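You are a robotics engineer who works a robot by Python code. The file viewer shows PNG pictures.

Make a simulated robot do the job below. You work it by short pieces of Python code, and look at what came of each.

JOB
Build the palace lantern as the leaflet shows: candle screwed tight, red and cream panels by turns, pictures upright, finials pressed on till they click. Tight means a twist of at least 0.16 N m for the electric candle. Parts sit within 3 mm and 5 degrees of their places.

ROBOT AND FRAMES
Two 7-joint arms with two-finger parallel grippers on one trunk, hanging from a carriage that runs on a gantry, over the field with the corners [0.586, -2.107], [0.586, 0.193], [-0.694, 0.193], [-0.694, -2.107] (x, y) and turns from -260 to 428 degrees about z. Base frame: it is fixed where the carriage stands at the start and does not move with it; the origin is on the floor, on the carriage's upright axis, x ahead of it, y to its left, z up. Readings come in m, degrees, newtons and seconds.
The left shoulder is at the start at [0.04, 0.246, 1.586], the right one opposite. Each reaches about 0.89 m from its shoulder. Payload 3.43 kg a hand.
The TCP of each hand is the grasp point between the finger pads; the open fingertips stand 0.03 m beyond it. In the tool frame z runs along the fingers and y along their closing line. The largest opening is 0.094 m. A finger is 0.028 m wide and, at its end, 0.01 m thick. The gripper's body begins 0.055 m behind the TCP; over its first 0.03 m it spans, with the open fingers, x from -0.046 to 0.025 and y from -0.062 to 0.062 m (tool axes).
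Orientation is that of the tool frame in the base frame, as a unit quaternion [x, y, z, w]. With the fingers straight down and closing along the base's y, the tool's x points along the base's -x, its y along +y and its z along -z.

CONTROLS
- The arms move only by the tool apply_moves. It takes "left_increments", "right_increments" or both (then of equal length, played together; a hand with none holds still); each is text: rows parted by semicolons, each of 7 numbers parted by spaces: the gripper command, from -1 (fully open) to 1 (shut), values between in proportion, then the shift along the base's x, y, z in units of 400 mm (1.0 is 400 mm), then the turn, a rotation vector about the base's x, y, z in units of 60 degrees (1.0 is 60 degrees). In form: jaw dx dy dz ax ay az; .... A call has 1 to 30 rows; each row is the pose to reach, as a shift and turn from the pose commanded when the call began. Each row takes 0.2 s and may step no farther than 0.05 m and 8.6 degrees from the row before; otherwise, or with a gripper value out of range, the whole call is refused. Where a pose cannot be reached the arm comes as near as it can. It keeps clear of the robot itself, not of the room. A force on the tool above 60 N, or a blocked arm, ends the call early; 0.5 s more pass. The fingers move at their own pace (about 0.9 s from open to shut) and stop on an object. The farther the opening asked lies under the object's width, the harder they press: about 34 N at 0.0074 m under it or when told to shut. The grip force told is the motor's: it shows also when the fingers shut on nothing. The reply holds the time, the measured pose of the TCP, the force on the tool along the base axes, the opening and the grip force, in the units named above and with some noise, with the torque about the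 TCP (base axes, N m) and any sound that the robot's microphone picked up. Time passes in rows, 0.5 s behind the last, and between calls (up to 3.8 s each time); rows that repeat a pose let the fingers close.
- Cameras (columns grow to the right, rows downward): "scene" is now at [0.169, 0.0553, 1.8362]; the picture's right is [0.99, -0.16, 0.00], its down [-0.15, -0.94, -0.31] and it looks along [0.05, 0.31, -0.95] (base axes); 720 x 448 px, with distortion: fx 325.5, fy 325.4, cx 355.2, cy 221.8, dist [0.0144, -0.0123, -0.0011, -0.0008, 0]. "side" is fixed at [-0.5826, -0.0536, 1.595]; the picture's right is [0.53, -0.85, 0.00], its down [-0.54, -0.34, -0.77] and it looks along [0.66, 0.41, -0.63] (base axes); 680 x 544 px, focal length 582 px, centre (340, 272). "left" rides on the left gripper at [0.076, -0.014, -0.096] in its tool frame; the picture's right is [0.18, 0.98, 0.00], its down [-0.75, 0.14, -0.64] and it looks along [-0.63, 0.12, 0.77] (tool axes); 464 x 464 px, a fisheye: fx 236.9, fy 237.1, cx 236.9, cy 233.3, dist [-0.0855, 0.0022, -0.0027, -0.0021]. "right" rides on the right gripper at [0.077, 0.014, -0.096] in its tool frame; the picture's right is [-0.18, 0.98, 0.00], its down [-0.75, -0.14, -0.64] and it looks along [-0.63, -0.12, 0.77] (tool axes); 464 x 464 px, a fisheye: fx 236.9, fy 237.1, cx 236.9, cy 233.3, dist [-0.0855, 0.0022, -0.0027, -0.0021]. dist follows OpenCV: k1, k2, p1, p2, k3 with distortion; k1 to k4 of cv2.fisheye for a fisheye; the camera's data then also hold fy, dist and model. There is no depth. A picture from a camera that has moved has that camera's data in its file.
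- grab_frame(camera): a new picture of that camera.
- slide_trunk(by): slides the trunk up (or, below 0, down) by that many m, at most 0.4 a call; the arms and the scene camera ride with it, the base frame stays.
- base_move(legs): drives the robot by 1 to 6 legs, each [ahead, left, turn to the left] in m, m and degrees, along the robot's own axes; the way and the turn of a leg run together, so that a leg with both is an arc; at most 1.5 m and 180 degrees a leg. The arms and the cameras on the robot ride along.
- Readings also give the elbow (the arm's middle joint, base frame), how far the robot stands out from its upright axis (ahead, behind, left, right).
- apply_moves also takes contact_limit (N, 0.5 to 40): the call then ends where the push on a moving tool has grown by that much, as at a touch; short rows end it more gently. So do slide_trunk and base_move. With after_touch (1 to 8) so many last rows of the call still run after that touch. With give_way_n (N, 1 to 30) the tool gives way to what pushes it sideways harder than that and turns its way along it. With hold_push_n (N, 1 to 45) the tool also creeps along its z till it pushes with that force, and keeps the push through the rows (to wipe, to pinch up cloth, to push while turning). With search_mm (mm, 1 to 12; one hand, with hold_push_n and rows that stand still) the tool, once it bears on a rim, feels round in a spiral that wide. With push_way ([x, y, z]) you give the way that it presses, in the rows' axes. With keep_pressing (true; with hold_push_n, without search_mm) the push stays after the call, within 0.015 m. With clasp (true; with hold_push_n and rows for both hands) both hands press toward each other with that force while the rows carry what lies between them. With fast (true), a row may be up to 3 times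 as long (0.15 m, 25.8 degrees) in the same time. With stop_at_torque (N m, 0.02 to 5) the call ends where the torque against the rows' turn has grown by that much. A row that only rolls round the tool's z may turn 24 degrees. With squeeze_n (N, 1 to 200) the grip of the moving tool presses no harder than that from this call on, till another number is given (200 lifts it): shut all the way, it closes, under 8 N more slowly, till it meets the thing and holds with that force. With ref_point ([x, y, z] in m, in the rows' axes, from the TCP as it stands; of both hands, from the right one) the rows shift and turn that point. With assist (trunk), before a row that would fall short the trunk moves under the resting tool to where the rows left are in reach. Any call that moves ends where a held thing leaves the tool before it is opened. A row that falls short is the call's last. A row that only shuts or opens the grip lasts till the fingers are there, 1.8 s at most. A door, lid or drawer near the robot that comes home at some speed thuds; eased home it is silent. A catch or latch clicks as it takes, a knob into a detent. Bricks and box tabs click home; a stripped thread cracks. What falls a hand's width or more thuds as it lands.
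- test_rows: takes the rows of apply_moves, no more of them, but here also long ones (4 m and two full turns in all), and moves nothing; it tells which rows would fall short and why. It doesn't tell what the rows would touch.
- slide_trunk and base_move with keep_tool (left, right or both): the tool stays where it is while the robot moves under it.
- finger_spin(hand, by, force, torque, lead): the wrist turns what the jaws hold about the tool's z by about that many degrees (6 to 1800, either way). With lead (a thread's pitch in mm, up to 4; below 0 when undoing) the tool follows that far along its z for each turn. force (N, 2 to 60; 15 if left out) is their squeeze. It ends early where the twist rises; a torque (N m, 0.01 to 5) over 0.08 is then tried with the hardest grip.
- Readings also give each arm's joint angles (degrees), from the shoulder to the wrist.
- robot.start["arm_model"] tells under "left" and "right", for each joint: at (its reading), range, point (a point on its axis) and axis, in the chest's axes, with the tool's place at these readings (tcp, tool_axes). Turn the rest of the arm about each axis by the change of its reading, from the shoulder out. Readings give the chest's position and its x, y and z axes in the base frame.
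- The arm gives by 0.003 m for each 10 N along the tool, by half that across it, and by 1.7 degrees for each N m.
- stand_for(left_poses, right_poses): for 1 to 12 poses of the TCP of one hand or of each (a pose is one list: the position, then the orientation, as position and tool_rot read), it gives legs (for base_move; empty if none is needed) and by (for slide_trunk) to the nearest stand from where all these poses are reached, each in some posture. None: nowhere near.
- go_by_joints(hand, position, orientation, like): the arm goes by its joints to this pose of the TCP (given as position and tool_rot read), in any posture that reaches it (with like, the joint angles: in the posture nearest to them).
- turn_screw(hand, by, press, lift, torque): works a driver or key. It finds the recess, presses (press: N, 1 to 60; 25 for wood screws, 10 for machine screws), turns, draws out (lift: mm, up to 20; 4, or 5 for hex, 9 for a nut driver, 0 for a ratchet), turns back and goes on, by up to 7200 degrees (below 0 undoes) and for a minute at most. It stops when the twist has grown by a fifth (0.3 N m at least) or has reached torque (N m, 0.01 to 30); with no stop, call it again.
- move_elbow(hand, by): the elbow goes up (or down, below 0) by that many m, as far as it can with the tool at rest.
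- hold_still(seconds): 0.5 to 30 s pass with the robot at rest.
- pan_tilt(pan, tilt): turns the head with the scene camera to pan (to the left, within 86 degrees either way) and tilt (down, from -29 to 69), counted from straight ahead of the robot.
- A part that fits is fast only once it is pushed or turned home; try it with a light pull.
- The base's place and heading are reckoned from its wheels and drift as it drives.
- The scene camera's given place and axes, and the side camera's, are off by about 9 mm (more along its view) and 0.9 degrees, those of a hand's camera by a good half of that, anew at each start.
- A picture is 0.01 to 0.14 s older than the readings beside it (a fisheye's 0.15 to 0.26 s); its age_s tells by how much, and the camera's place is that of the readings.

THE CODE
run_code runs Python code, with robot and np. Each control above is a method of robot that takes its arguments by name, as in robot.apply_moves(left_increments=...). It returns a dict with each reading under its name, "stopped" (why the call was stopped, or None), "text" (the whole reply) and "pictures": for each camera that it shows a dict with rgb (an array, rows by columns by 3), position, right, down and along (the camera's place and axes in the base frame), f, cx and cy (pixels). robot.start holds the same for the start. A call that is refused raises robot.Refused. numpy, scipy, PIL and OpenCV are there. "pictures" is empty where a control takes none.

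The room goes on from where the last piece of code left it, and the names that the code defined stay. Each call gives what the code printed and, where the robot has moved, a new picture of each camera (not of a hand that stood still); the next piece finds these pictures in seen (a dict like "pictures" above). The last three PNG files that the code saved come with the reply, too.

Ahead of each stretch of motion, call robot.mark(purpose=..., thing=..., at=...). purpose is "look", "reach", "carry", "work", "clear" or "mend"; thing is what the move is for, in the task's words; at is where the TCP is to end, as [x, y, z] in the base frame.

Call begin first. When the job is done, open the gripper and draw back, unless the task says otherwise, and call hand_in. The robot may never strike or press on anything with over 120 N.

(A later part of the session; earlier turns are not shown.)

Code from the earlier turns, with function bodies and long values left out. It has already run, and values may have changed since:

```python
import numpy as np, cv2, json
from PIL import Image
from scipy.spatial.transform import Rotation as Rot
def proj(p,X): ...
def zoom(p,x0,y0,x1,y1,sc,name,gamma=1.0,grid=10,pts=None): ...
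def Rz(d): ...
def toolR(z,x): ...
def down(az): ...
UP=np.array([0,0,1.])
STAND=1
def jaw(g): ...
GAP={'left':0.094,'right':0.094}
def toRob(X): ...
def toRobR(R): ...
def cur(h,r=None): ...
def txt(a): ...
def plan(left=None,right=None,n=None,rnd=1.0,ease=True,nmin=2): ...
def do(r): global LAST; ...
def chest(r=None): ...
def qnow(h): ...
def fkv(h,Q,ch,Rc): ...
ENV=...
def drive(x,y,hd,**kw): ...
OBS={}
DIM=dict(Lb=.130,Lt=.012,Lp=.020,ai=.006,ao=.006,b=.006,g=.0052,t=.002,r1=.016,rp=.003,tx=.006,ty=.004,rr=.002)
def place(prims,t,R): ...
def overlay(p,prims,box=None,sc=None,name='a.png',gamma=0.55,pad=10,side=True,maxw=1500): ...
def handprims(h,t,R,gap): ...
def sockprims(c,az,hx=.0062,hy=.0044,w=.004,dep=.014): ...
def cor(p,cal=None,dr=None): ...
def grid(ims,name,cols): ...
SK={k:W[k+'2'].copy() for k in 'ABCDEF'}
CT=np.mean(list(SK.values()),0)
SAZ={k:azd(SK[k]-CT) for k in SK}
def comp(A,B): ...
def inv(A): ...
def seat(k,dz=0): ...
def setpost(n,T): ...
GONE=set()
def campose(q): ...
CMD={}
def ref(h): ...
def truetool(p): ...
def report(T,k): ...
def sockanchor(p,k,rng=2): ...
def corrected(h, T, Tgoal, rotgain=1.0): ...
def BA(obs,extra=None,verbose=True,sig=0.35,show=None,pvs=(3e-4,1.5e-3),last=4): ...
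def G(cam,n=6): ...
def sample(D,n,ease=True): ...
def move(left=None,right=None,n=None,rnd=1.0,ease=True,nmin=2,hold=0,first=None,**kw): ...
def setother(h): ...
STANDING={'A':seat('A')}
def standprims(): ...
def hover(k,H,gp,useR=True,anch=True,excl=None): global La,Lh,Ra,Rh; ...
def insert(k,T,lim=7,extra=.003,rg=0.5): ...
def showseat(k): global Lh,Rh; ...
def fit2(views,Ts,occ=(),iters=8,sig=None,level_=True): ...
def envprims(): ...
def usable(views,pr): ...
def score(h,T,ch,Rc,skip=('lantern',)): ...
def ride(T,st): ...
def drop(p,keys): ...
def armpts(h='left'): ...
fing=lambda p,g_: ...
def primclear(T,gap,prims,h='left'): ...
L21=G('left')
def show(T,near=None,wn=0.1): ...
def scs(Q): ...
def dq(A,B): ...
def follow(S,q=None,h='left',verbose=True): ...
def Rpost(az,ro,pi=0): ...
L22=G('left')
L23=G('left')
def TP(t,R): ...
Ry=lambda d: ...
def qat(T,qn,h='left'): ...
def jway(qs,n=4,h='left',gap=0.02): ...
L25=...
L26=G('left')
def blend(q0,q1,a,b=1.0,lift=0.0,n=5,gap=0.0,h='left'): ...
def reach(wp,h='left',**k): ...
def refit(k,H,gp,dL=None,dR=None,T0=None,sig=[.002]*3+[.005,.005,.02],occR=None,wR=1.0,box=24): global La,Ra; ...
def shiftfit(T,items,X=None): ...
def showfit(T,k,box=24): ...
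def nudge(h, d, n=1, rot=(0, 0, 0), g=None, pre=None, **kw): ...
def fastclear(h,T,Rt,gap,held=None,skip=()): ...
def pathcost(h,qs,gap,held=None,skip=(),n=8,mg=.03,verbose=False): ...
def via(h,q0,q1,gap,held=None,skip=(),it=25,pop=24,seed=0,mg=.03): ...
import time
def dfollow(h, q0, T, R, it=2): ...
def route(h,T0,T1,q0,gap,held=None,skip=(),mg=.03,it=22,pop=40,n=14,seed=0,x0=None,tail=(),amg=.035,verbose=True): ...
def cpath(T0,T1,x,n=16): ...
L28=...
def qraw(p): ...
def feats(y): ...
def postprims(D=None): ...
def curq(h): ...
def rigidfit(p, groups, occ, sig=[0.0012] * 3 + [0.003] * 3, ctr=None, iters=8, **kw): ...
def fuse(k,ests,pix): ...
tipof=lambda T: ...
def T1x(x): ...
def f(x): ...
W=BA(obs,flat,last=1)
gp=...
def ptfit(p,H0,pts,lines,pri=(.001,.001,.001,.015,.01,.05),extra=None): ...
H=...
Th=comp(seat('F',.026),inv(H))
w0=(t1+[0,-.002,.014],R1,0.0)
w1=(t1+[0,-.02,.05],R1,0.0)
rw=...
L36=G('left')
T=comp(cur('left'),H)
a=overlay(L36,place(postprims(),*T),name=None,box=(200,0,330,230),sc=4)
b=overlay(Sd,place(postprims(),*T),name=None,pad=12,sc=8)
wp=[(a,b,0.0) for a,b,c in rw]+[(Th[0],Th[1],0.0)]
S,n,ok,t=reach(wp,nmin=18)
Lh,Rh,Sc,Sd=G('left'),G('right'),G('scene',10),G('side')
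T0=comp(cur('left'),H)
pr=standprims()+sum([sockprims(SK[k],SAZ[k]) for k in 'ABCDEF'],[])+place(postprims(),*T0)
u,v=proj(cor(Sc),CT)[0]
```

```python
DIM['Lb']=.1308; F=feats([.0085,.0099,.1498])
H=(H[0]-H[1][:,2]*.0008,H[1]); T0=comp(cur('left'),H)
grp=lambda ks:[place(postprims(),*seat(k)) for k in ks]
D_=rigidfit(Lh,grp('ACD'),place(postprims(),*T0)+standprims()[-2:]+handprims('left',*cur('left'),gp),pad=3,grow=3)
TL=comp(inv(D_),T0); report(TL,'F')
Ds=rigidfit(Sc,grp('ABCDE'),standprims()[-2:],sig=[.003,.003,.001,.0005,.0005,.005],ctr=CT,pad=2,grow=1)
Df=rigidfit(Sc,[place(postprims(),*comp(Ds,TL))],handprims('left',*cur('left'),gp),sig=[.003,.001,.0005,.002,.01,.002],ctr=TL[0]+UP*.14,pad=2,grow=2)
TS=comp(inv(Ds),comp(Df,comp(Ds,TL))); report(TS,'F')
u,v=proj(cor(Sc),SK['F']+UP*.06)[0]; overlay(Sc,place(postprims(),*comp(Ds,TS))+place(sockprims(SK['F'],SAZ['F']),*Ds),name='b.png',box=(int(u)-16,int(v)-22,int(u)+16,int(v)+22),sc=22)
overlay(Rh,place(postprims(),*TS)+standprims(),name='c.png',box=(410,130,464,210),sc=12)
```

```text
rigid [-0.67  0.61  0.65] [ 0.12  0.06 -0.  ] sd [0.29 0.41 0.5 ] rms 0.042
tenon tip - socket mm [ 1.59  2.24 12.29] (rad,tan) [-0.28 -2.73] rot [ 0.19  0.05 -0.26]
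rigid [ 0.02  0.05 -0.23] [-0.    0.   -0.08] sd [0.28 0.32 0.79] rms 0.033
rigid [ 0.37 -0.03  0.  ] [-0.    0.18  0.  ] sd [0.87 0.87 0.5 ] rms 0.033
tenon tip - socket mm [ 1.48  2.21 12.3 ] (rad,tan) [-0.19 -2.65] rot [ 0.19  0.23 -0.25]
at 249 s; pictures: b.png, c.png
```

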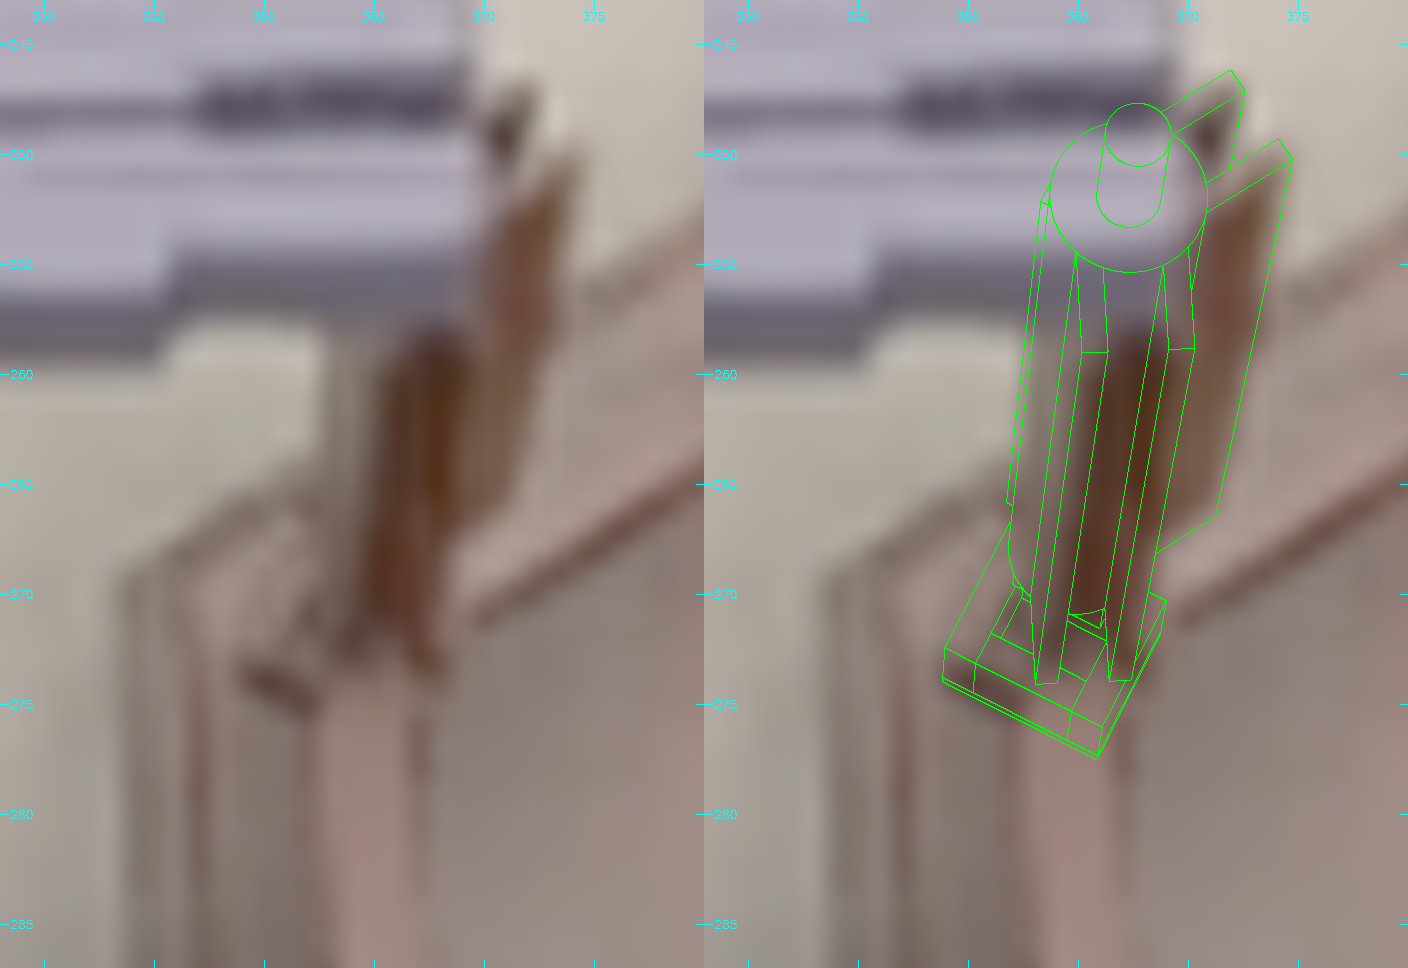

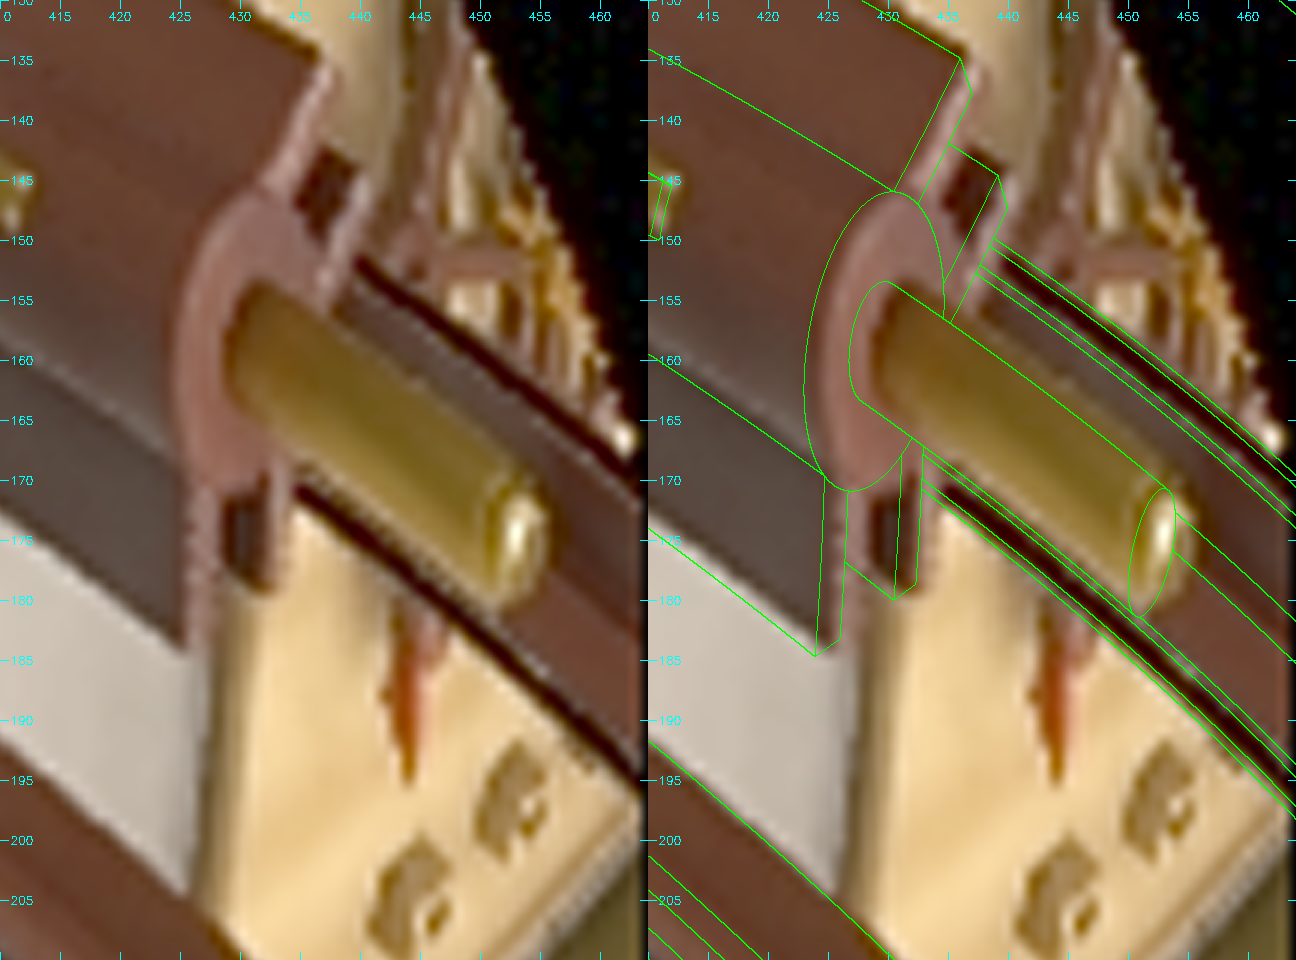

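```python
NC={'left':1,'right':1}
def absorb(h,T,r,known):
    c=cur(h); e=c[0]-T[0]; er=Rot.from_matrix(c[1]@T[1].T).as_rotvec(); NC[h]=min(NC[h]+1,5) if known else 2; k=1/NC[h]
    if np.linalg.norm(r[h+'_contact_force'])>2.5: k=0
    CMD[h]=(toRob(T[0]+k*e),toRobR(Rot.from_rotvec(k*er).as_matrix()@T[1])); return e,er
def move(left=None,right=None,n=None,rnd=1.0,ease=True,nmin=2,hold=0,first=None,**kw):
    h0='left' if left else 'right'
    if first is not None: GAP[h0]=first
    known={h:h in CMD for h in('left','right')}
    S,A=plan(left,right,n,rnd,ease,nmin)
    if hold: A={h:np.r_[a,np.repeat(a[-1:],hold,0)] for h,a in A.items()}
    if first is not None: A={h:np.r_[[[jaw(GAP[h]),0,0,0,0,0,0]],a] for h,a in A.items()}
    N=len(next(iter(A.values()))); assert N<=30,N
    r=robot.apply_moves(**{h+'_increments':txt(a) for h,a in A.items()},**kw); do(r)
    for h in S:
        GAP[h]=float(S[h][2][-1]); T=(S[h][0][-1],S[h][1][-1].as_matrix()); e,er=absorb(h,T,r,known[h])
        if r['stopped'] or 'hold_push_n' in kw or 'give_way_n' in kw or 'short' in r['text']: CMD.pop(h,None)
        print('  err mm',(e*1000).round(1),'deg',np.degrees(er).round(2))
    return r
robot.mark(purpose='work',thing='post',at=[float(v) for v in toRob(comp(seat('F'),inv(H))[0])])
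nudge('left',[0,0,-.022],7,pre=[-.0013,-.0019,-.0065],contact_limit=5)
Lh,Rh,Sc=G('left'),G('right'),G('scene',10)
pr=standprims()+place(postprims(),*comp(cur('left'),H)); report(comp(cur('left'),H),'F')
overlay(Lh,pr,name='a.png',box=(100,0,420,235),sc=3,gamma=.45)
```

```text
t 252.0 stopped: stopped in row 9 (left hand): the force on the tool changed by as much as was asked; the commanded pose now lies on the row's line, as far along as the tool got
  left [0.3257, 0.3066, 1.0447] F [1.0, -0.4, 0.4] T [-0.03, -0.13, -0.02] gap 0.0054 grip 33.9 q [-9.9, 30.2, -17.7, 95.9, -38.3, 26.9, 10.7]
  left joints allow a turn about the tool's z of: [210.0, -180.0] | chest position: [0.2312, -0.0988, 1.467]
  moved mm [ -1.   -2.4 -25.2]
tenon tip - socket mm [  0.27   0.1  -12.28] (rad,tan) [-0.19 -0.22] rot [ 0.15 -0.05 -0.42]
at 252 s; pictures: scene, left, side, a.png
```

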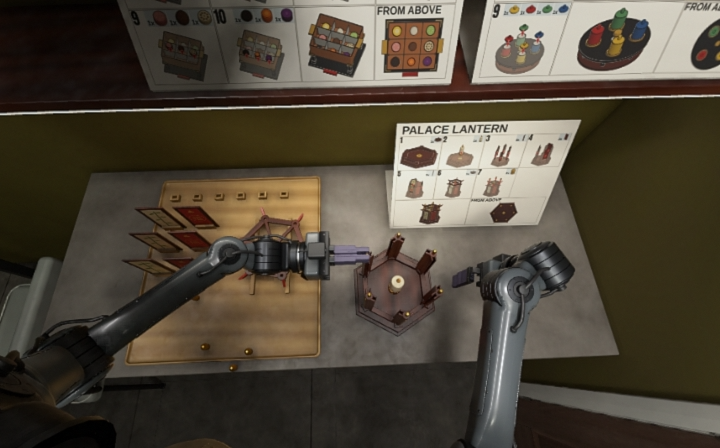

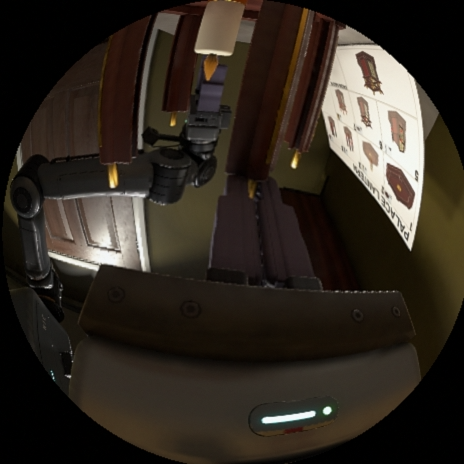

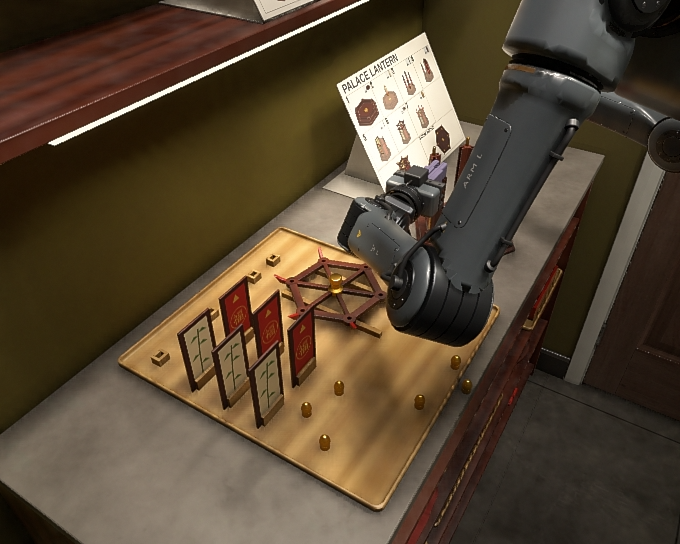

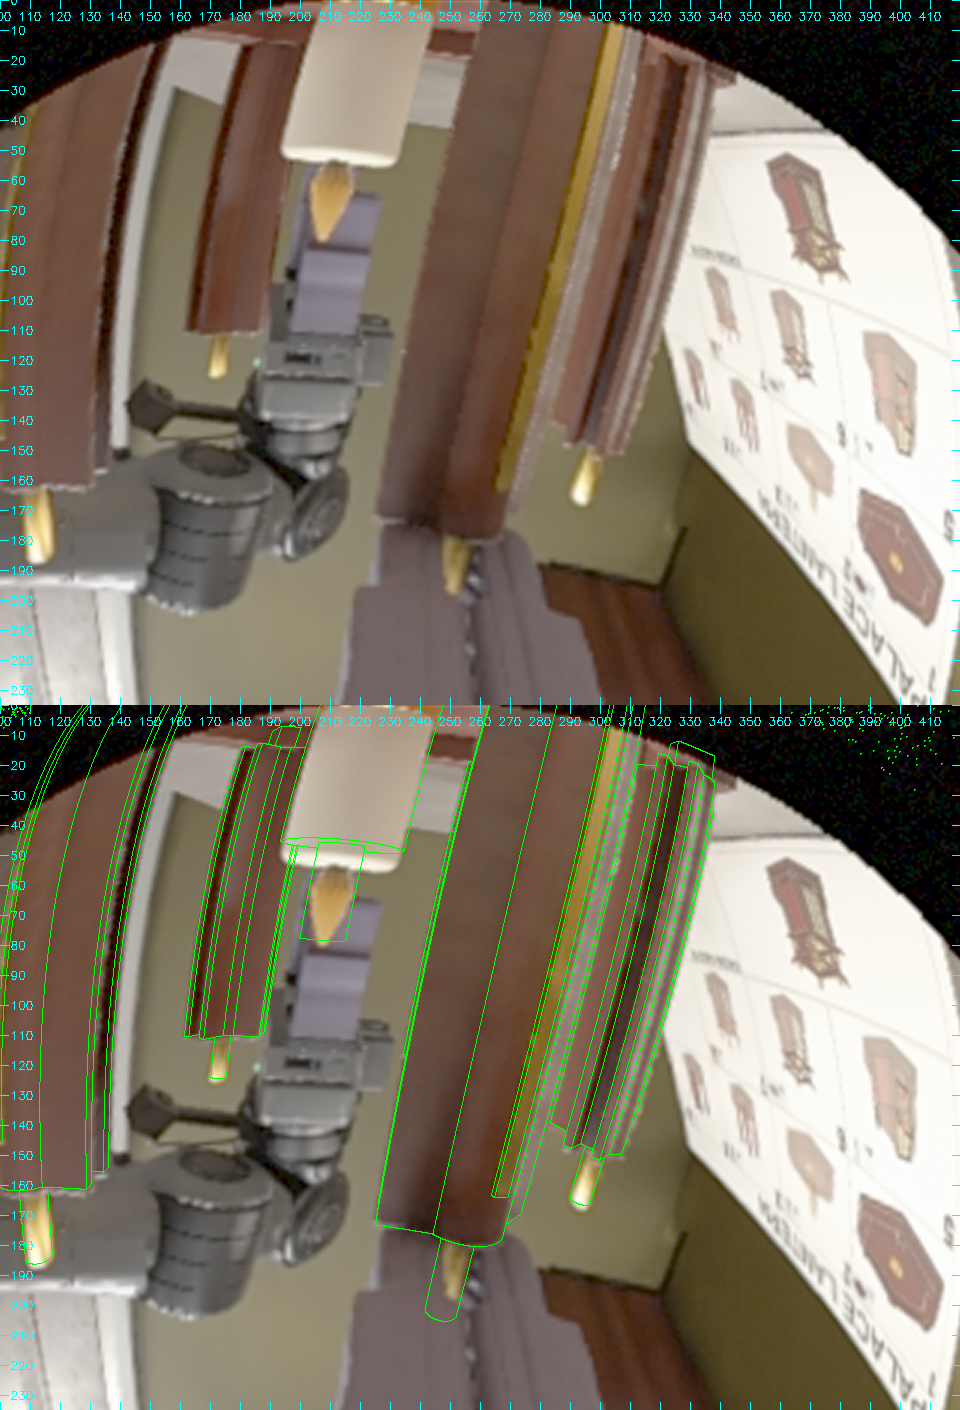

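```python
STANDING['F']=seat('F'); setpost('F',seat('F')); GONE.add('F2')
def rect(p,c,ex,ey,w,h,res=.0004,gamma=.55):
    xs=np.arange(-w/2,w/2,res); ys=np.arange(h/2,-h/2,-res); XX,YY=np.meshgrid(xs,ys); X=c+XX.reshape(-1,1)*np.array(ex)+YY.reshape(-1,1)*np.array(ey)
    uv=proj(cor(p),X).astype(np.float32); a=(255*(p['rgb']/255.)**gamma).astype(np.uint8)
    return cv2.remap(a,uv[:,0].reshape(XX.shape),uv[:,1].reshape(XX.shape),cv2.INTER_CUBIC)
print({k:(OBS[k][0].round(4),OBS[k][2].round(4)) for k in OBS if k[:3] in('red','cre')})
Sd=G('side',10); ims=[]
def face(p,k):
    c=OBS[k][0].copy(); s=1 if cor(p)['position'][1]<c[1] else -1; c[1]-=s*.002
    im=rect(p,c,[s,0,0],[0,0,1],.085,.15).copy(); cv2.putText(im,'%s %s'%(k,'front' if s>0 else 'back'),(4,14),0,.5,(0,255,255),1); return im
for k in('red1','red2','red3','cream1','cream2','cream3'): ims.append(face(Sd,k))
for p,k in((L21,'red1'),(L21,'red2'),(L25,'red2'),(L25,'cream2'),(L28,'cream1'),(L22,'cream1')): ims.append(face(p,k))
for p,k in((L22,'red1'),(L22,'red2'),(L23,'red3'),(L23,'red2'),(L26,'red2'),(L26,'cream2')): ims.append(face(p,k))
grid(ims,'a.png',6)
```

```text
{'cream1': (array([-0.168 ,  0.462 ,  0.9265]), array([0.034 , 0.003 , 0.0665])), 'cream2': (array([-0.168 ,  0.396 ,  0.9265]), array([0.034 , 0.003 , 0.0665])), 'cream3': (array([-0.168 ,  0.33  ,  0.9265]), array([0.034 , 0.003 , 0.0665])), 'red1': (array([-0.075 ,  0.462 ,  0.9265]), array([0.034 , 0.003 , 0.0665])), 'red2': (array([-0.075 ,  0.396 ,  0.9265]), array([0.034 , 0.003 , 0.0665])), 'red3': (array([-0.075 ,  0.33  ,  0.9265]), array([0.034 , 0.003 , 0.0665]))}
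at 252 s; pictures: a.png
```

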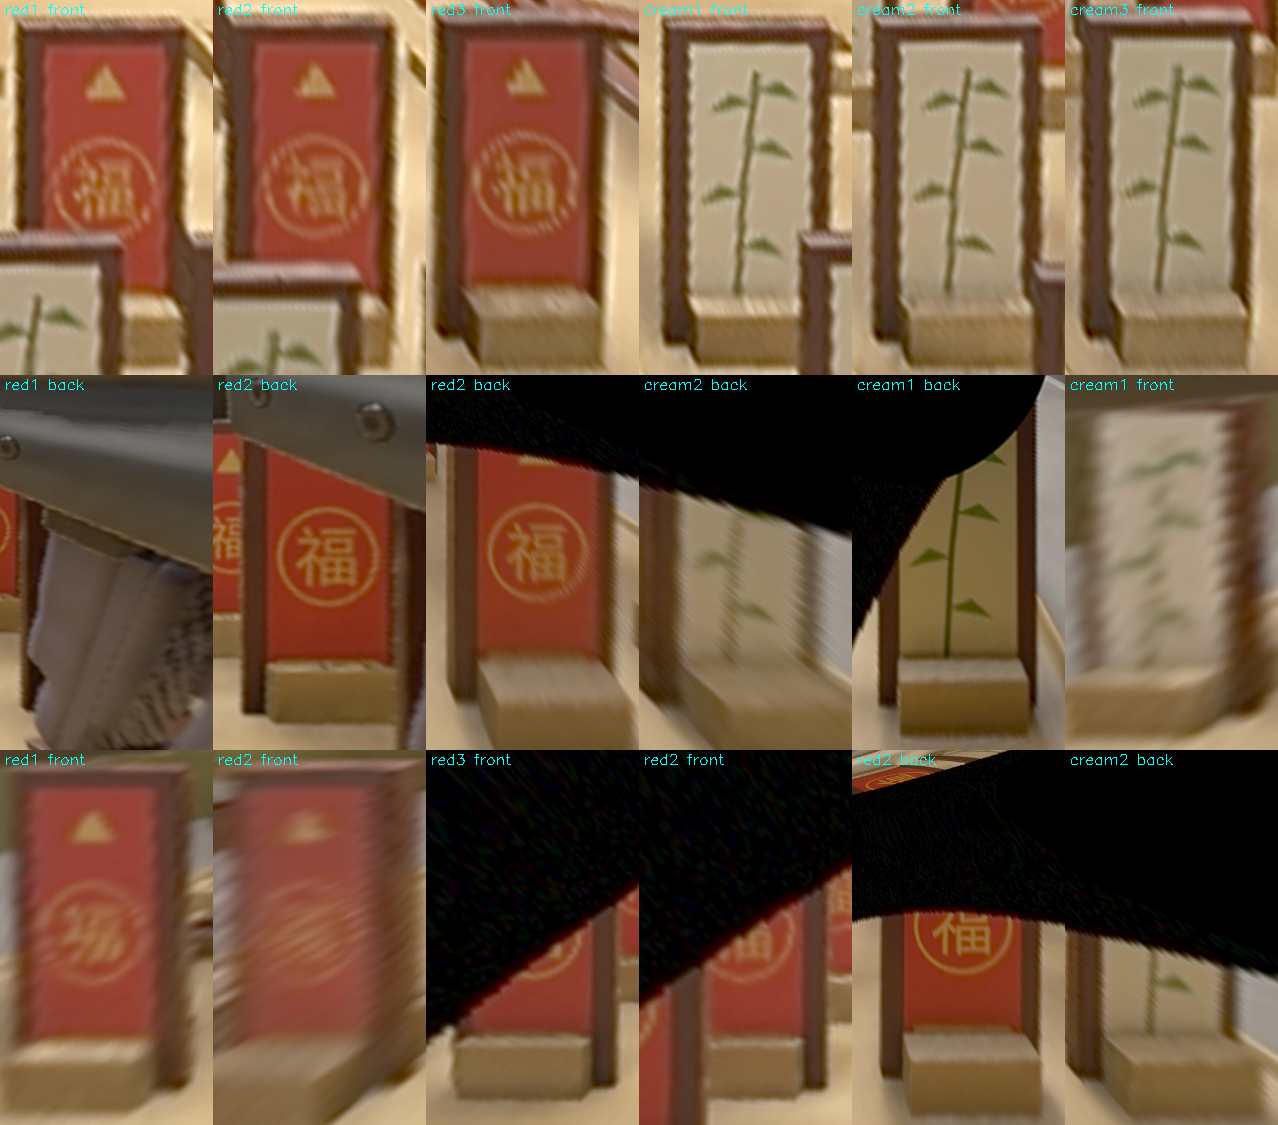

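```python
Lq=G('left',10); Sc=G('scene',10); Sd=G('side',10)
im=zoom(Lq,318,25,432,250,6,'tmp.jpg',1.3,0); im=np.rot90(im,2); Image.fromarray(im).save('a.png')
zoom(Sc,385,115,585,232,7,'b.png',1.2,0)
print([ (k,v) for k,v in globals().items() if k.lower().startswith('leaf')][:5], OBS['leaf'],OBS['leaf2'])
```

```text
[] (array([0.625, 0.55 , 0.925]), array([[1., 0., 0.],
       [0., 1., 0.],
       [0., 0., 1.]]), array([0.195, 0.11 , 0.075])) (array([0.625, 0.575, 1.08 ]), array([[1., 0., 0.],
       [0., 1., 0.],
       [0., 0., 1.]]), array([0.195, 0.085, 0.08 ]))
at 252 s; pictures: a.png, b.png
```

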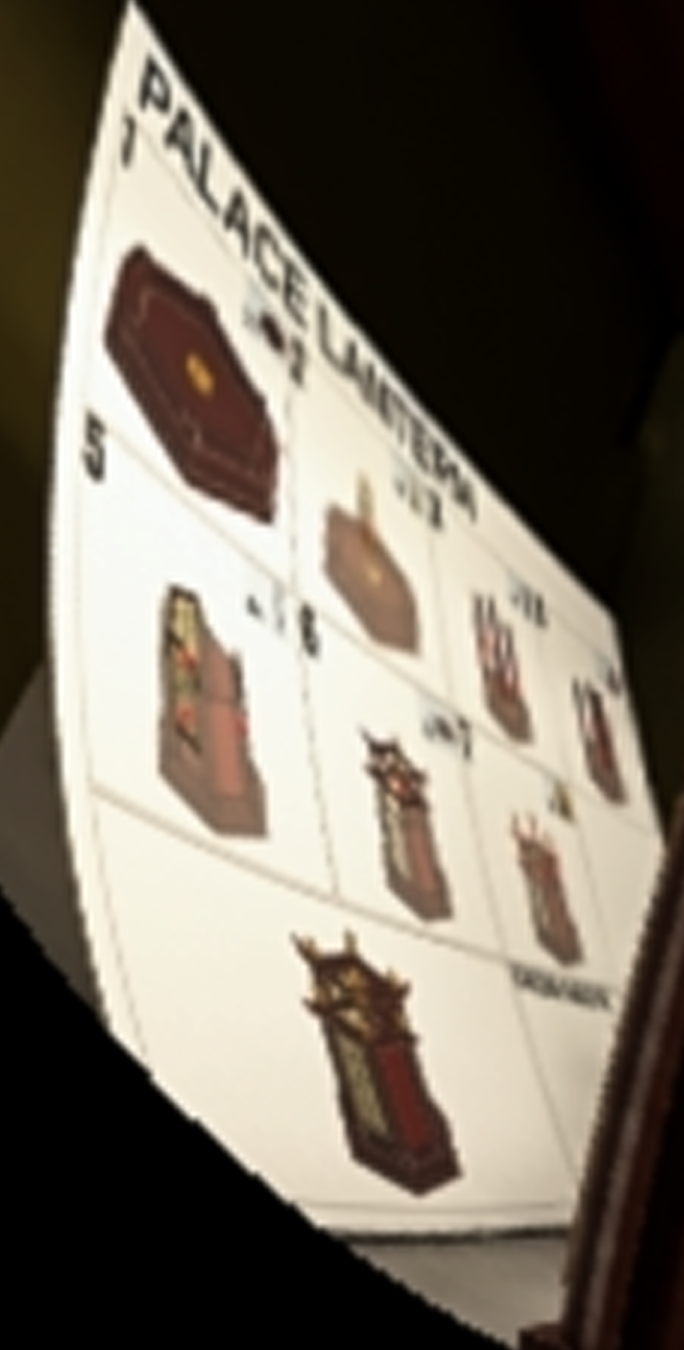

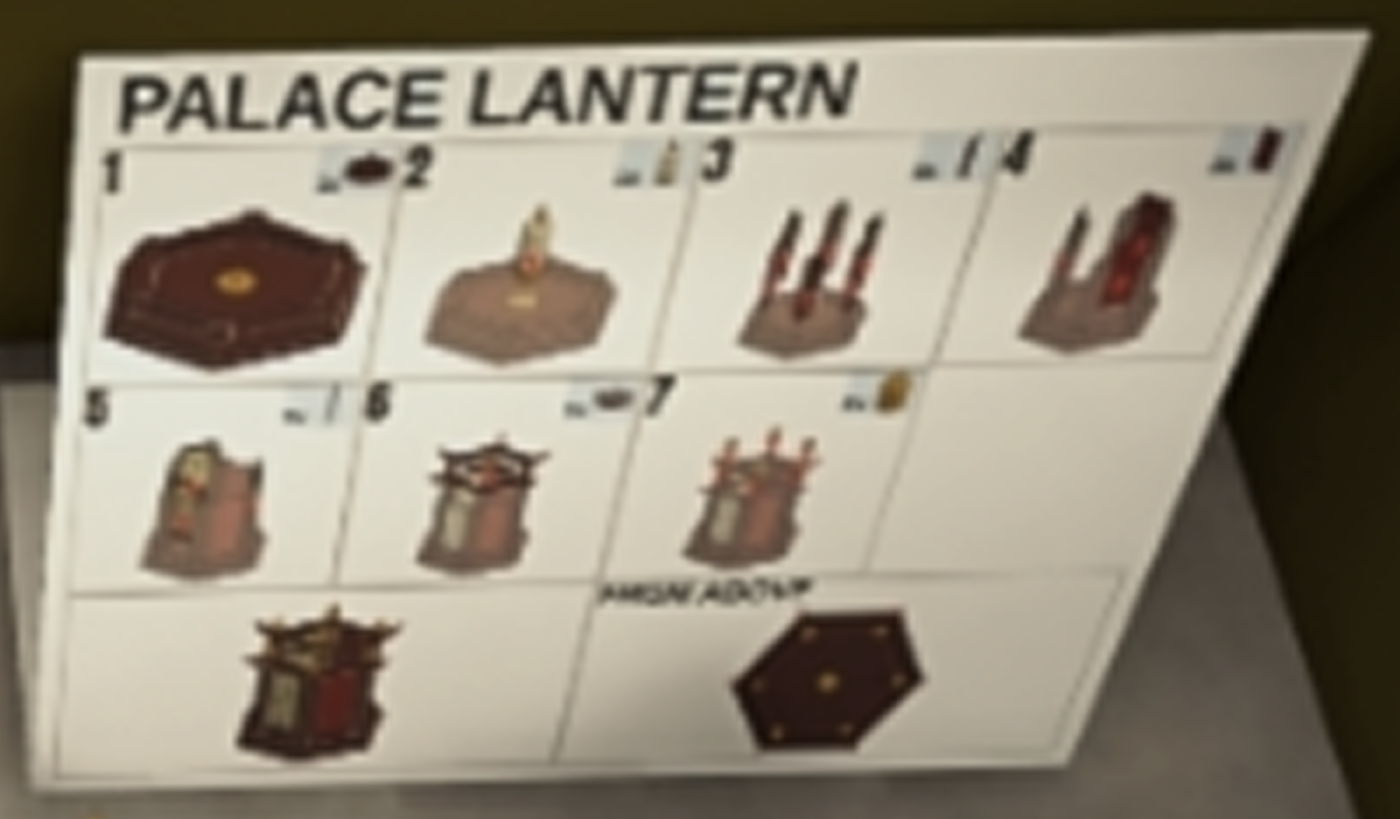

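```python
PW,PH,PT=.067,.130,.0045
SIDES={'AB':60,'BC':0,'CD':-60,'DE':-120,'EF':180,'FA':120}
def pseat(sd,dz=0,azx=None):
    a,b=SK[sd[0]],SK[sd[1]]; d=b-a; az=np.degrees(np.arctan2(d[1],d[0]))
    if azx is not None and np.cos(np.radians(az-azx))<0: az+=180
    return (a+b)/2+UP*dz,Rz(az)
def pgrasp(a,depth=.018,dx=0,flip=False):
    r=np.radians(a); z=np.array([np.sin(r),0,-np.cos(r)]); x=np.array([-np.cos(r),0,-np.sin(r)]); tip=np.array([dx,0,PH-depth+.014*abs(np.sin(r))])
    return tip-z*.03,toolR(z,-x if flip else x)
PP={k:(np.array([OBS[k][0][0],OBS[k][0][1],.863]),np.eye(3)) for k in('red1','red2','red3','cream1','cream2','cream3')}
T,Rt,P,A=fkv('left',qnow('left')[None],*chest()); print(((P[0]-T[0])@Rt[0]).round(3),P[0,1]); print(ENV)
ch0,Rc0=chest()
def sc_(T,ch,Rc): return score('left',T,ch,Rc)
for z in(1.467,1.54,1.60):
  ch=np.array([ch0[0],ch0[1],z])
  for a in(0,20,30,40):
    g=pgrasp(a); o=[]
    for k in('red1','red3','cream1','cream3'):
        o.append([round(min(sc_(comp((PP[k][0]+UP*dz,Rz(az)),g),ch,Rc0) for dz in(0,.035))) for az in(0,180)])
    o2=[]
    for sd in SIDES:
        az0=SIDES[sd]+90
        o2.append([round(min(sc_(comp(pseat(sd,dz,az),g),ch,Rc0) for dz in(0,.07,.145))) for az in (((az0+45)%180-45),((az0+45)%180+135))])
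    print(z,a,o,dict(zip(SIDES,o2)))
```

```text
[[-0.425 -0.29  -0.222]
 [-0.426 -0.257 -0.287]
 [-0.34  -0.247 -0.34 ]
 [-0.128 -0.203 -0.444]
 [-0.035 -0.007 -0.26 ]
 [-0.     0.    -0.19 ]
 [-0.     0.    -0.135]] [0.0333 0.0518 1.467 ]
{'table': ([-0.49, 0.07, 0], [0.97, 0.7, 0.862]), 'wall': ([-2, 0.652, 0], [2, 1.2, 3]), 'shelf': ([-0.45, 0.445, 1.315], [1.0, 0.7, 1.37]), 'cards': ([0.03, 0.45, 1.36], [1, 0.7, 1.7]), 'panels': ([-0.2, 0.325, 0.85], [-0.04, 0.467, 0.992]), 'leaf': ([0.43, 0.44, 0.85], [0.82, 0.66, 1.0]), 'leaf2': ([0.43, 0.49, 1.0], [0.82, 0.66, 1.16]), 'lantern': ([0.33, 0.17, 0.85], [0.53, 0.365, 1.05])}
1.467 0 [[5, 5], [22, 22], [6, 6], [25, 25]] {'AB': [16, 16], 'BC': [6, 6], 'CD': [9, 9], 'DE': [18, 18], 'EF': [12, 12], 'FA': [14, 14]}
1.467 20 [[-23, 5], [25, 6], [-23, 10], [25, 18]] {'AB': [8, -12], 'BC': [-4, 8], 'CD': [4, -12], 'DE': [10, -7], 'EF': [12, 6], 'FA': [13, 8]}
1.467 30 [[-10, 3], [25, 4], [-8, 10], [25, 10]] {'AB': [-7, -99], 'BC': [-16, 3], 'CD': [11, -99], 'DE': [9, -99], 'EF': [2, 4], 'FA': [11, -13]}
1.467 40 [[7, -9], [25, -99], [10, 8], [25, 7]] {'AB': [-20, -99], 'BC': [-99, -7], 'CD': [15, -99], 'DE': [15, -99], 'EF': [-20, -16], 'FA': [13, -99]}
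1.54 0 [[16, 16], [25, 25], [17, 17], [20, 18]] {'AB': [13, 13], 'BC': [3, 4], 'CD': [9, 9], 'DE': [18, 18], 'EF': [12, 12], 'FA': [14, 14]}
1.54 20 [[8, 16], [21, 17], [8, 21], [25, 22]] {'AB': [6, -12], 'BC': [3, -2], 'CD': [13, -12], 'DE': [10, -7], 'EF': [12, 6], 'FA': [12, 4]}
1.54 30 [[4, 13], [21, 12], [4, 20], [25, 20]] {'AB': [-9, -99], 'BC': [3, -7], 'CD': [23, -99], 'DE': [15, -99], 'EF': [2, 2], 'FA': [20, -13]}
1.54 40 [[4, 9], [25, 6], [9, 17], [25, 15]] {'AB': [-20, -99], 'BC': [2, -12], 'CD': [21, -99], 'DE': [22, -99], 'EF': [-20, -18], 'FA': [20, -99]}
1.6 0 [[21, 21], [25, 25], [23, 23], [25, 21]] {'AB': [9, 9], 'BC': [0, 0], 'CD': [9, 9], 'DE': [18, 18], 'EF': [12, 12], 'FA': [14, 14]}
1.6 20 [[18, 25], [25, 25], [20, 25], [20, 25]] {'AB': [5, -6], 'BC': [8, -12], 'CD': [19, -15], 'DE': [12, -7], 'EF': [12, 6], 'FA': [17, -2]}
1.6 30 [[13, 23], [25, 20], [20, 25], [25, 25]] {'AB': [-9, -99], 'BC': [9, -17], 'CD': [25, -99], 'DE': [25, -99], 'EF': [8, 1], 'FA': [25, -99]}
1.6 40 [[11, 18], [25, 13], [22, 25], [25, 22]] {'AB': [-20, -99], 'BC': [6, -99], 'CD': [25, -99], 'DE': [25, -99], 'EF': [5, -18], 'FA': [25, -99]}
at 252 s; pictures: none, as the robot has not moved
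```

```python
def minsc(poses,ch,Rc): return min(sc_(T,ch,Rc) for T in poses)
def evalstand(x,y,hd,z,tilts=(0,)):
    ch=np.array([x,y,z]); Rc=Rz(hd); o={}
    for k in('red1','cream1','red3'): o[k]=max(minsc([comp((PP[k][0]+UP*dz,Rz(0)),pgrasp(a)) for dz in(.035,)],ch,Rc) for a in tilts)
    for sd in SIDES: o[sd]=max(minsc([comp(pseat(sd,dz,30),pgrasp(a)) for dz in(0,.145)],ch,Rc) for a in tilts)
    o['fin']=minsc([(np.array([W[k][0],W[k][1],.895]),down(0)) for k in('fin1','f5')],ch,Rc)
    return o
res=[]; tic=time.time()
for x in(.23,.30,.37,.44):
  for y in(-.2,-.14,-.1):
    for hd in(50,62,75,90):
      for z in(1.54,1.61):
        o=evalstand(x,y,hd,z); res.append((round(min(o.values())),round(np.mean(list(o.values()))),x,y,hd,z,{k:round(v) for k,v in o.items()}))
print(time.time()-tic)
for r in sorted(res,key=lambda r:(-r[0],-r[1]))[:20]: print(r)
```

```text
10.983526229858398
(12, 19, 0.3, -0.14, 62, 1.61, {'red1': 20, 'cream1': 15, 'red3': 25, 'AB': 22, 'BC': 12, 'CD': 20, 'DE': 21, 'EF': 12, 'FA': 22, 'fin': 24})
(12, 19, 0.37, -0.14, 62, 1.54, {'red1': 23, 'cream1': 22, 'red3': 25, 'AB': 20, 'BC': 15, 'CD': 15, 'DE': 12, 'EF': 13, 'FA': 19, 'fin': 25})
(11, 20, 0.3, -0.2, 50, 1.54, {'red1': 23, 'cream1': 23, 'red3': 25, 'AB': 20, 'BC': 12, 'CD': 19, 'DE': 20, 'EF': 11, 'FA': 20, 'fin': 25})
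(11, 19, 0.23, -0.2, 50, 1.61, {'red1': 19, 'cream1': 15, 'red3': 25, 'AB': 21, 'BC': 13, 'CD': 22, 'DE': 21, 'EF': 11, 'FA': 21, 'fin': 25})
(10, 20, 0.23, -0.2, 50, 1.54, {'red1': 20, 'cream1': 24, 'red3': 25, 'AB': 20, 'BC': 10, 'CD': 20, 'DE': 20, 'EF': 15, 'FA': 20, 'fin': 25})
(10, 20, 0.3, -0.14, 62, 1.54, {'red1': 19, 'cream1': 24, 'red3': 25, 'AB': 21, 'BC': 10, 'CD': 16, 'DE': 22, 'EF': 15, 'FA': 20, 'fin': 25})
(9, 18, 0.37, -0.2, 50, 1.54, {'red1': 24, 'cream1': 14, 'red3': 25, 'AB': 20, 'BC': 15, 'CD': 20, 'DE': 11, 'EF': 9, 'FA': 19, 'fin': 25})
(9, 17, 0.23, -0.14, 50, 1.54, {'red1': 17, 'cream1': 18, 'red3': 25, 'AB': 19, 'BC': 15, 'CD': 12, 'DE': 21, 'EF': 9, 'FA': 9, 'fin': 25})
(9, 17, 0.37, -0.1, 75, 1.61, {'red1': 17, 'cream1': 10, 'red3': 25, 'AB': 17, 'BC': 9, 'CD': 16, 'DE': 20, 'EF': 11, 'FA': 20, 'fin': 25})
(8, 18, 0.37, -0.14, 62, 1.61, {'red1': 16, 'cream1': 8, 'red3': 25, 'AB': 22, 'BC': 15, 'CD': 20, 'DE': 20, 'EF': 8, 'FA': 20, 'fin': 23})
(8, 16, 0.3, -0.1, 62, 1.54, {'red1': 17, 'cream1': 20, 'red3': 25, 'AB': 15, 'BC': 13, 'CD': 12, 'DE': 16, 'EF': 8, 'FA': 8, 'fin': 25})
(7, 18, 0.3, -0.2, 50, 1.61, {'red1': 16, 'cream1': 9, 'red3': 25, 'AB': 21, 'BC': 13, 'CD': 21, 'DE': 20, 'EF': 7, 'FA': 20, 'fin': 25})
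(7, 17, 0.44, -0.1, 75, 1.54, {'red1': 25, 'cream1': 16, 'red3': 25, 'AB': 21, 'BC': 15, 'CD': 17, 'DE': 8, 'EF': 7, 'FA': 18, 'fin': 21})
(6, 19, 0.3, -0.2, 62, 1.54, {'red1': 24, 'cream1': 21, 'red3': 25, 'AB': 20, 'BC': 6, 'CD': 22, 'DE': 20, 'EF': 9, 'FA': 20, 'fin': 25})
(6, 19, 0.37, -0.1, 75, 1.54, {'red1': 22, 'cream1': 24, 'red3': 25, 'AB': 20, 'BC': 6, 'CD': 16, 'DE': 17, 'EF': 14, 'FA': 21, 'fin': 25})
(6, 18, 0.23, -0.14, 50, 1.61, {'red1': 22, 'cream1': 20, 'red3': 25, 'AB': 20, 'BC': 16, 'CD': 17, 'DE': 17, 'EF': 6, 'FA': 8, 'fin': 25})
(5, 17, 0.3, -0.2, 62, 1.61, {'red1': 14, 'cream1': 5, 'red3': 25, 'AB': 20, 'BC': 11, 'CD': 23, 'DE': 21, 'EF': 6, 'FA': 22, 'fin': 25})
(5, 16, 0.3, -0.1, 62, 1.61, {'red1': 22, 'cream1': 18, 'red3': 25, 'AB': 14, 'BC': 12, 'CD': 16, 'DE': 14, 'EF': 5, 'FA': 5, 'fin': 25})
(4, 19, 0.37, -0.14, 75, 1.54, {'red1': 25, 'cream1': 19, 'red3': 25, 'AB': 20, 'BC': 4, 'CD': 20, 'DE': 21, 'EF': 10, 'FA': 20, 'fin': 24})
(4, 18, 0.37, -0.2, 62, 1.54, {'red1': 23, 'cream1': 12, 'red3': 25, 'AB': 20, 'BC': 10, 'CD': 20, 'DE': 20, 'EF': 4, 'FA': 20, 'fin': 25})
at 252 s; pictures: none, as the robot has not moved
```

```python
print(cor(Rh)['position'],cor(Rh)['along'])
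TRc=campose(cor(Rh)); res=[]
for x,y,hd in((.231,-.099,61.9),(.27,-.12,62),(.30,-.14,62),(.28,-.14,66),(.26,-.16,56),(.30,-.12,68),(.33,-.12,70)):
  for z in(1.55,1.60):
    o=evalstand(x,y,hd,z,(0,12,24)); Tc=ride(TRc,(x,y,hd,z)); q=dict(cor(Rh)); q['position']=Tc[0]; Rr=Tc[1]@TRc[1].T
    for k in('right','down','along'): q[k]=Rr@np.array(q[k])
    uv=proj(q,[SK[k]+UP*.14 for k in 'ABCDEF']); rr=np.linalg.norm(uv-[236.9,233.3],axis=1)
    print((x,y,hd,z),{k:round(v) for k,v in o.items()},ride(cur('right'),(x,y,hd,z))[0].round(3),rr.round())
```

```text
[0.6003 0.1591 1.0916] [ 0.0952  0.6258 -0.7741]
(0.231, -0.099, 61.9, 1.55) {'red1': 18, 'cream1': 19, 'red3': 25, 'AB': 15, 'BC': 5, 'CD': 19, 'DE': 18, 'EF': 18, 'FA': 18, 'fin': 22} [0.61  0.243 1.068] [174. 132. 164. 231. 238. 215.]
(0.231, -0.099, 61.9, 1.6) {'red1': 21, 'cream1': 23, 'red3': 25, 'AB': 13, 'BC': 8, 'CD': 20, 'DE': 20, 'EF': 15, 'FA': 20, 'fin': 25} [0.61  0.243 1.118] [155. 115. 151. 215. 223. 199.]
(0.27, -0.12, 62, 1.55) {'red1': 19, 'cream1': 22, 'red3': 25, 'AB': 20, 'BC': 9, 'CD': 19, 'DE': 23, 'EF': 20, 'FA': 19, 'fin': 22} [0.648 0.223 1.068] [188. 157. 182. 235. 241. 222.]
(0.27, -0.12, 62, 1.6) {'red1': 23, 'cream1': 25, 'red3': 25, 'AB': 17, 'BC': 11, 'CD': 20, 'DE': 25, 'EF': 17, 'FA': 25, 'fin': 25} [0.648 0.223 1.118] [171. 138. 166. 219. 227. 207.]
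(0.3, -0.14, 62, 1.55) {'red1': 21, 'cream1': 25, 'red3': 25, 'AB': 21, 'BC': 13, 'CD': 18, 'DE': 21, 'EF': 20, 'FA': 24, 'fin': 23} [0.678 0.203 1.068] [197. 172. 193. 237. 242. 225.]
(0.3, -0.14, 62, 1.6) {'red1': 25, 'cream1': 18, 'red3': 25, 'AB': 22, 'BC': 13, 'CD': 25, 'DE': 24, 'EF': 20, 'FA': 25, 'fin': 23} [0.678 0.203 1.118] [180. 152. 175. 222. 229. 211.]
(0.28, -0.14, 66, 1.55) {'red1': 21, 'cream1': 25, 'red3': 25, 'AB': 18, 'BC': 7, 'CD': 20, 'DE': 25, 'EF': 20, 'FA': 25, 'fin': 24} [0.634 0.229 1.068] [177. 143. 170. 228. 234. 213.]
(0.28, -0.14, 66, 1.6) {'red1': 25, 'cream1': 21, 'red3': 25, 'AB': 17, 'BC': 13, 'CD': 25, 'DE': 25, 'EF': 20, 'FA': 25, 'fin': 25} [0.634 0.229 1.118] [158. 123. 154. 212. 220. 197.]
(0.26, -0.16, 56, 1.55) {'red1': 20, 'cream1': 24, 'red3': 25, 'AB': 20, 'BC': 14, 'CD': 19, 'DE': 22, 'EF': 20, 'FA': 25, 'fin': 25} [0.672 0.142 1.068] [196. 171. 180. 225. 236. 222.]
(0.26, -0.16, 56, 1.6) {'red1': 25, 'cream1': 24, 'red3': 25, 'AB': 21, 'BC': 17, 'CD': 24, 'DE': 25, 'EF': 20, 'FA': 25, 'fin': 25} [0.672 0.142 1.118] [180. 152. 162. 209. 223. 209.]
(0.3, -0.12, 68, 1.55) {'red1': 21, 'cream1': 24, 'red3': 25, 'AB': 19, 'BC': 6, 'CD': 18, 'DE': 23, 'EF': 20, 'FA': 25, 'fin': 24} [0.641 0.261 1.068] [183. 152. 191. 240. 242. 219.]
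(0.3, -0.12, 68, 1.6) {'red1': 25, 'cream1': 22, 'red3': 25, 'AB': 16, 'BC': 12, 'CD': 25, 'DE': 25, 'EF': 20, 'FA': 25, 'fin': 25} [0.641 0.261 1.118] [165. 134. 174. 225. 228. 204.]
(0.33, -0.12, 70, 1.55) {'red1': 23, 'cream1': 24, 'red3': 25, 'AB': 20, 'BC': 10, 'CD': 19, 'DE': 22, 'EF': 20, 'FA': 25, 'fin': 25} [0.657 0.272 1.068] [190. 164. 204. 245. 245. 223.]
(0.33, -0.12, 70, 1.6) {'red1': 25, 'cream1': 15, 'red3': 25, 'AB': 17, 'BC': 12, 'CD': 24, 'DE': 25, 'EF': 20, 'FA': 25, 'fin': 25} [0.657 0.272 1.118] [172. 146. 187. 231. 232. 209.]
at 252 s; pictures: none, as the robot has not moved
```

```python
t1,R1=cur('left')
robot.mark(purpose='clear',thing='post',at=[float(v) for v in toRob(t1+[-.05,0,.012])])
move([(t1+[-.012,0,.005],R1,.02),(t1+[-.05,0,.012],R1,.024)],first=.02,n=3)
g=pgrasp(20); Tg=comp(PP['red3'],g)
robot.mark(purpose='reach',thing='red panel',at=[float(v) for v in toRob(Tg[0])])
do(robot.slide_trunk(by=1.60-chest()[0][2])); CMD.clear()
drive(.26,-.16,56); CMD.clear()
print(chest(),cur('left'),cur('right'),STAND)
Lh,Rh,Sc,Sd=G('left'),G('right'),G('scene',10),G('side')
pr=standprims(); overlay(Rh,pr,name='a.png',box=(250,60,464,300),sc=3.4)
u,v=proj(cor(Sc),CT)[0]; overlay(Sc,pr,name='b.png',box=(int(u)-50,int(v)-60,int(u)+50,int(v)+50),sc=7)
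```

```text
t 253.7 stopped: None
  left [0.2756, 0.3066, 1.0578] F [0.2, 0.6, -0.5] T [0.04, -0.02, 0.02] gap 0.0238 grip 0.1 q [-16.1, 35.4, -12.4, 100.2, -38.8, 30.9, 12.7]
  left joints allow a turn about the tool's z of: [210.0, -170.0] | chest position: [0.2312, -0.0987, 1.467]
  err mm [-0.1  0.1  1.1] deg [-0.08  0.    0.08]
t 255.9 stopped: None
  left [0.2767, 0.3061, 1.1886] F [-0.5, 0.2, -0.3] T [-0.02, -0.02, 0.02] gap 0.0238 grip 0.1 q [-16.1, 35.2, -12.4, 100.0, -39.0, 31.0, 12.4]
  chest position: [0.2311, -0.0987, 1.6021]
t 257.2 stopped: None
  left [0.3442, 0.2401, 1.1911] F [-0.8, 0.0, -0.5] T [-0.01, -0.04, -0.03] gap 0.0238 grip 0.0 q [-16.1, 35.2, -12.3, 100.1, -39.0, 30.9, 12.5]
  chest position: [0.2585, -0.1594, 1.6012]
(array([ 0.2588, -0.1602,  1.6012]), array([[ 0.5596, -0.8288, -0.0001],
       [ 0.8288,  0.5596,  0.0001],
       [ 0.    , -0.0002,  1.    ]])) (array([0.3449, 0.2392, 1.1911]), array([[ 0.0086,  0.1169,  0.9931],
       [ 0.0023,  0.9931, -0.1169],
       [-1.    ,  0.0033,  0.0083]])) (array([0.6713, 0.1407, 1.1195]), array([[-0.3209, -0.9266, -0.1959],
       [-0.9471,  0.3142,  0.0652],
       [ 0.0011,  0.2065, -0.9784]])) 4
at 257 s; pictures: scene, right, left, side, a.png, b.png
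```

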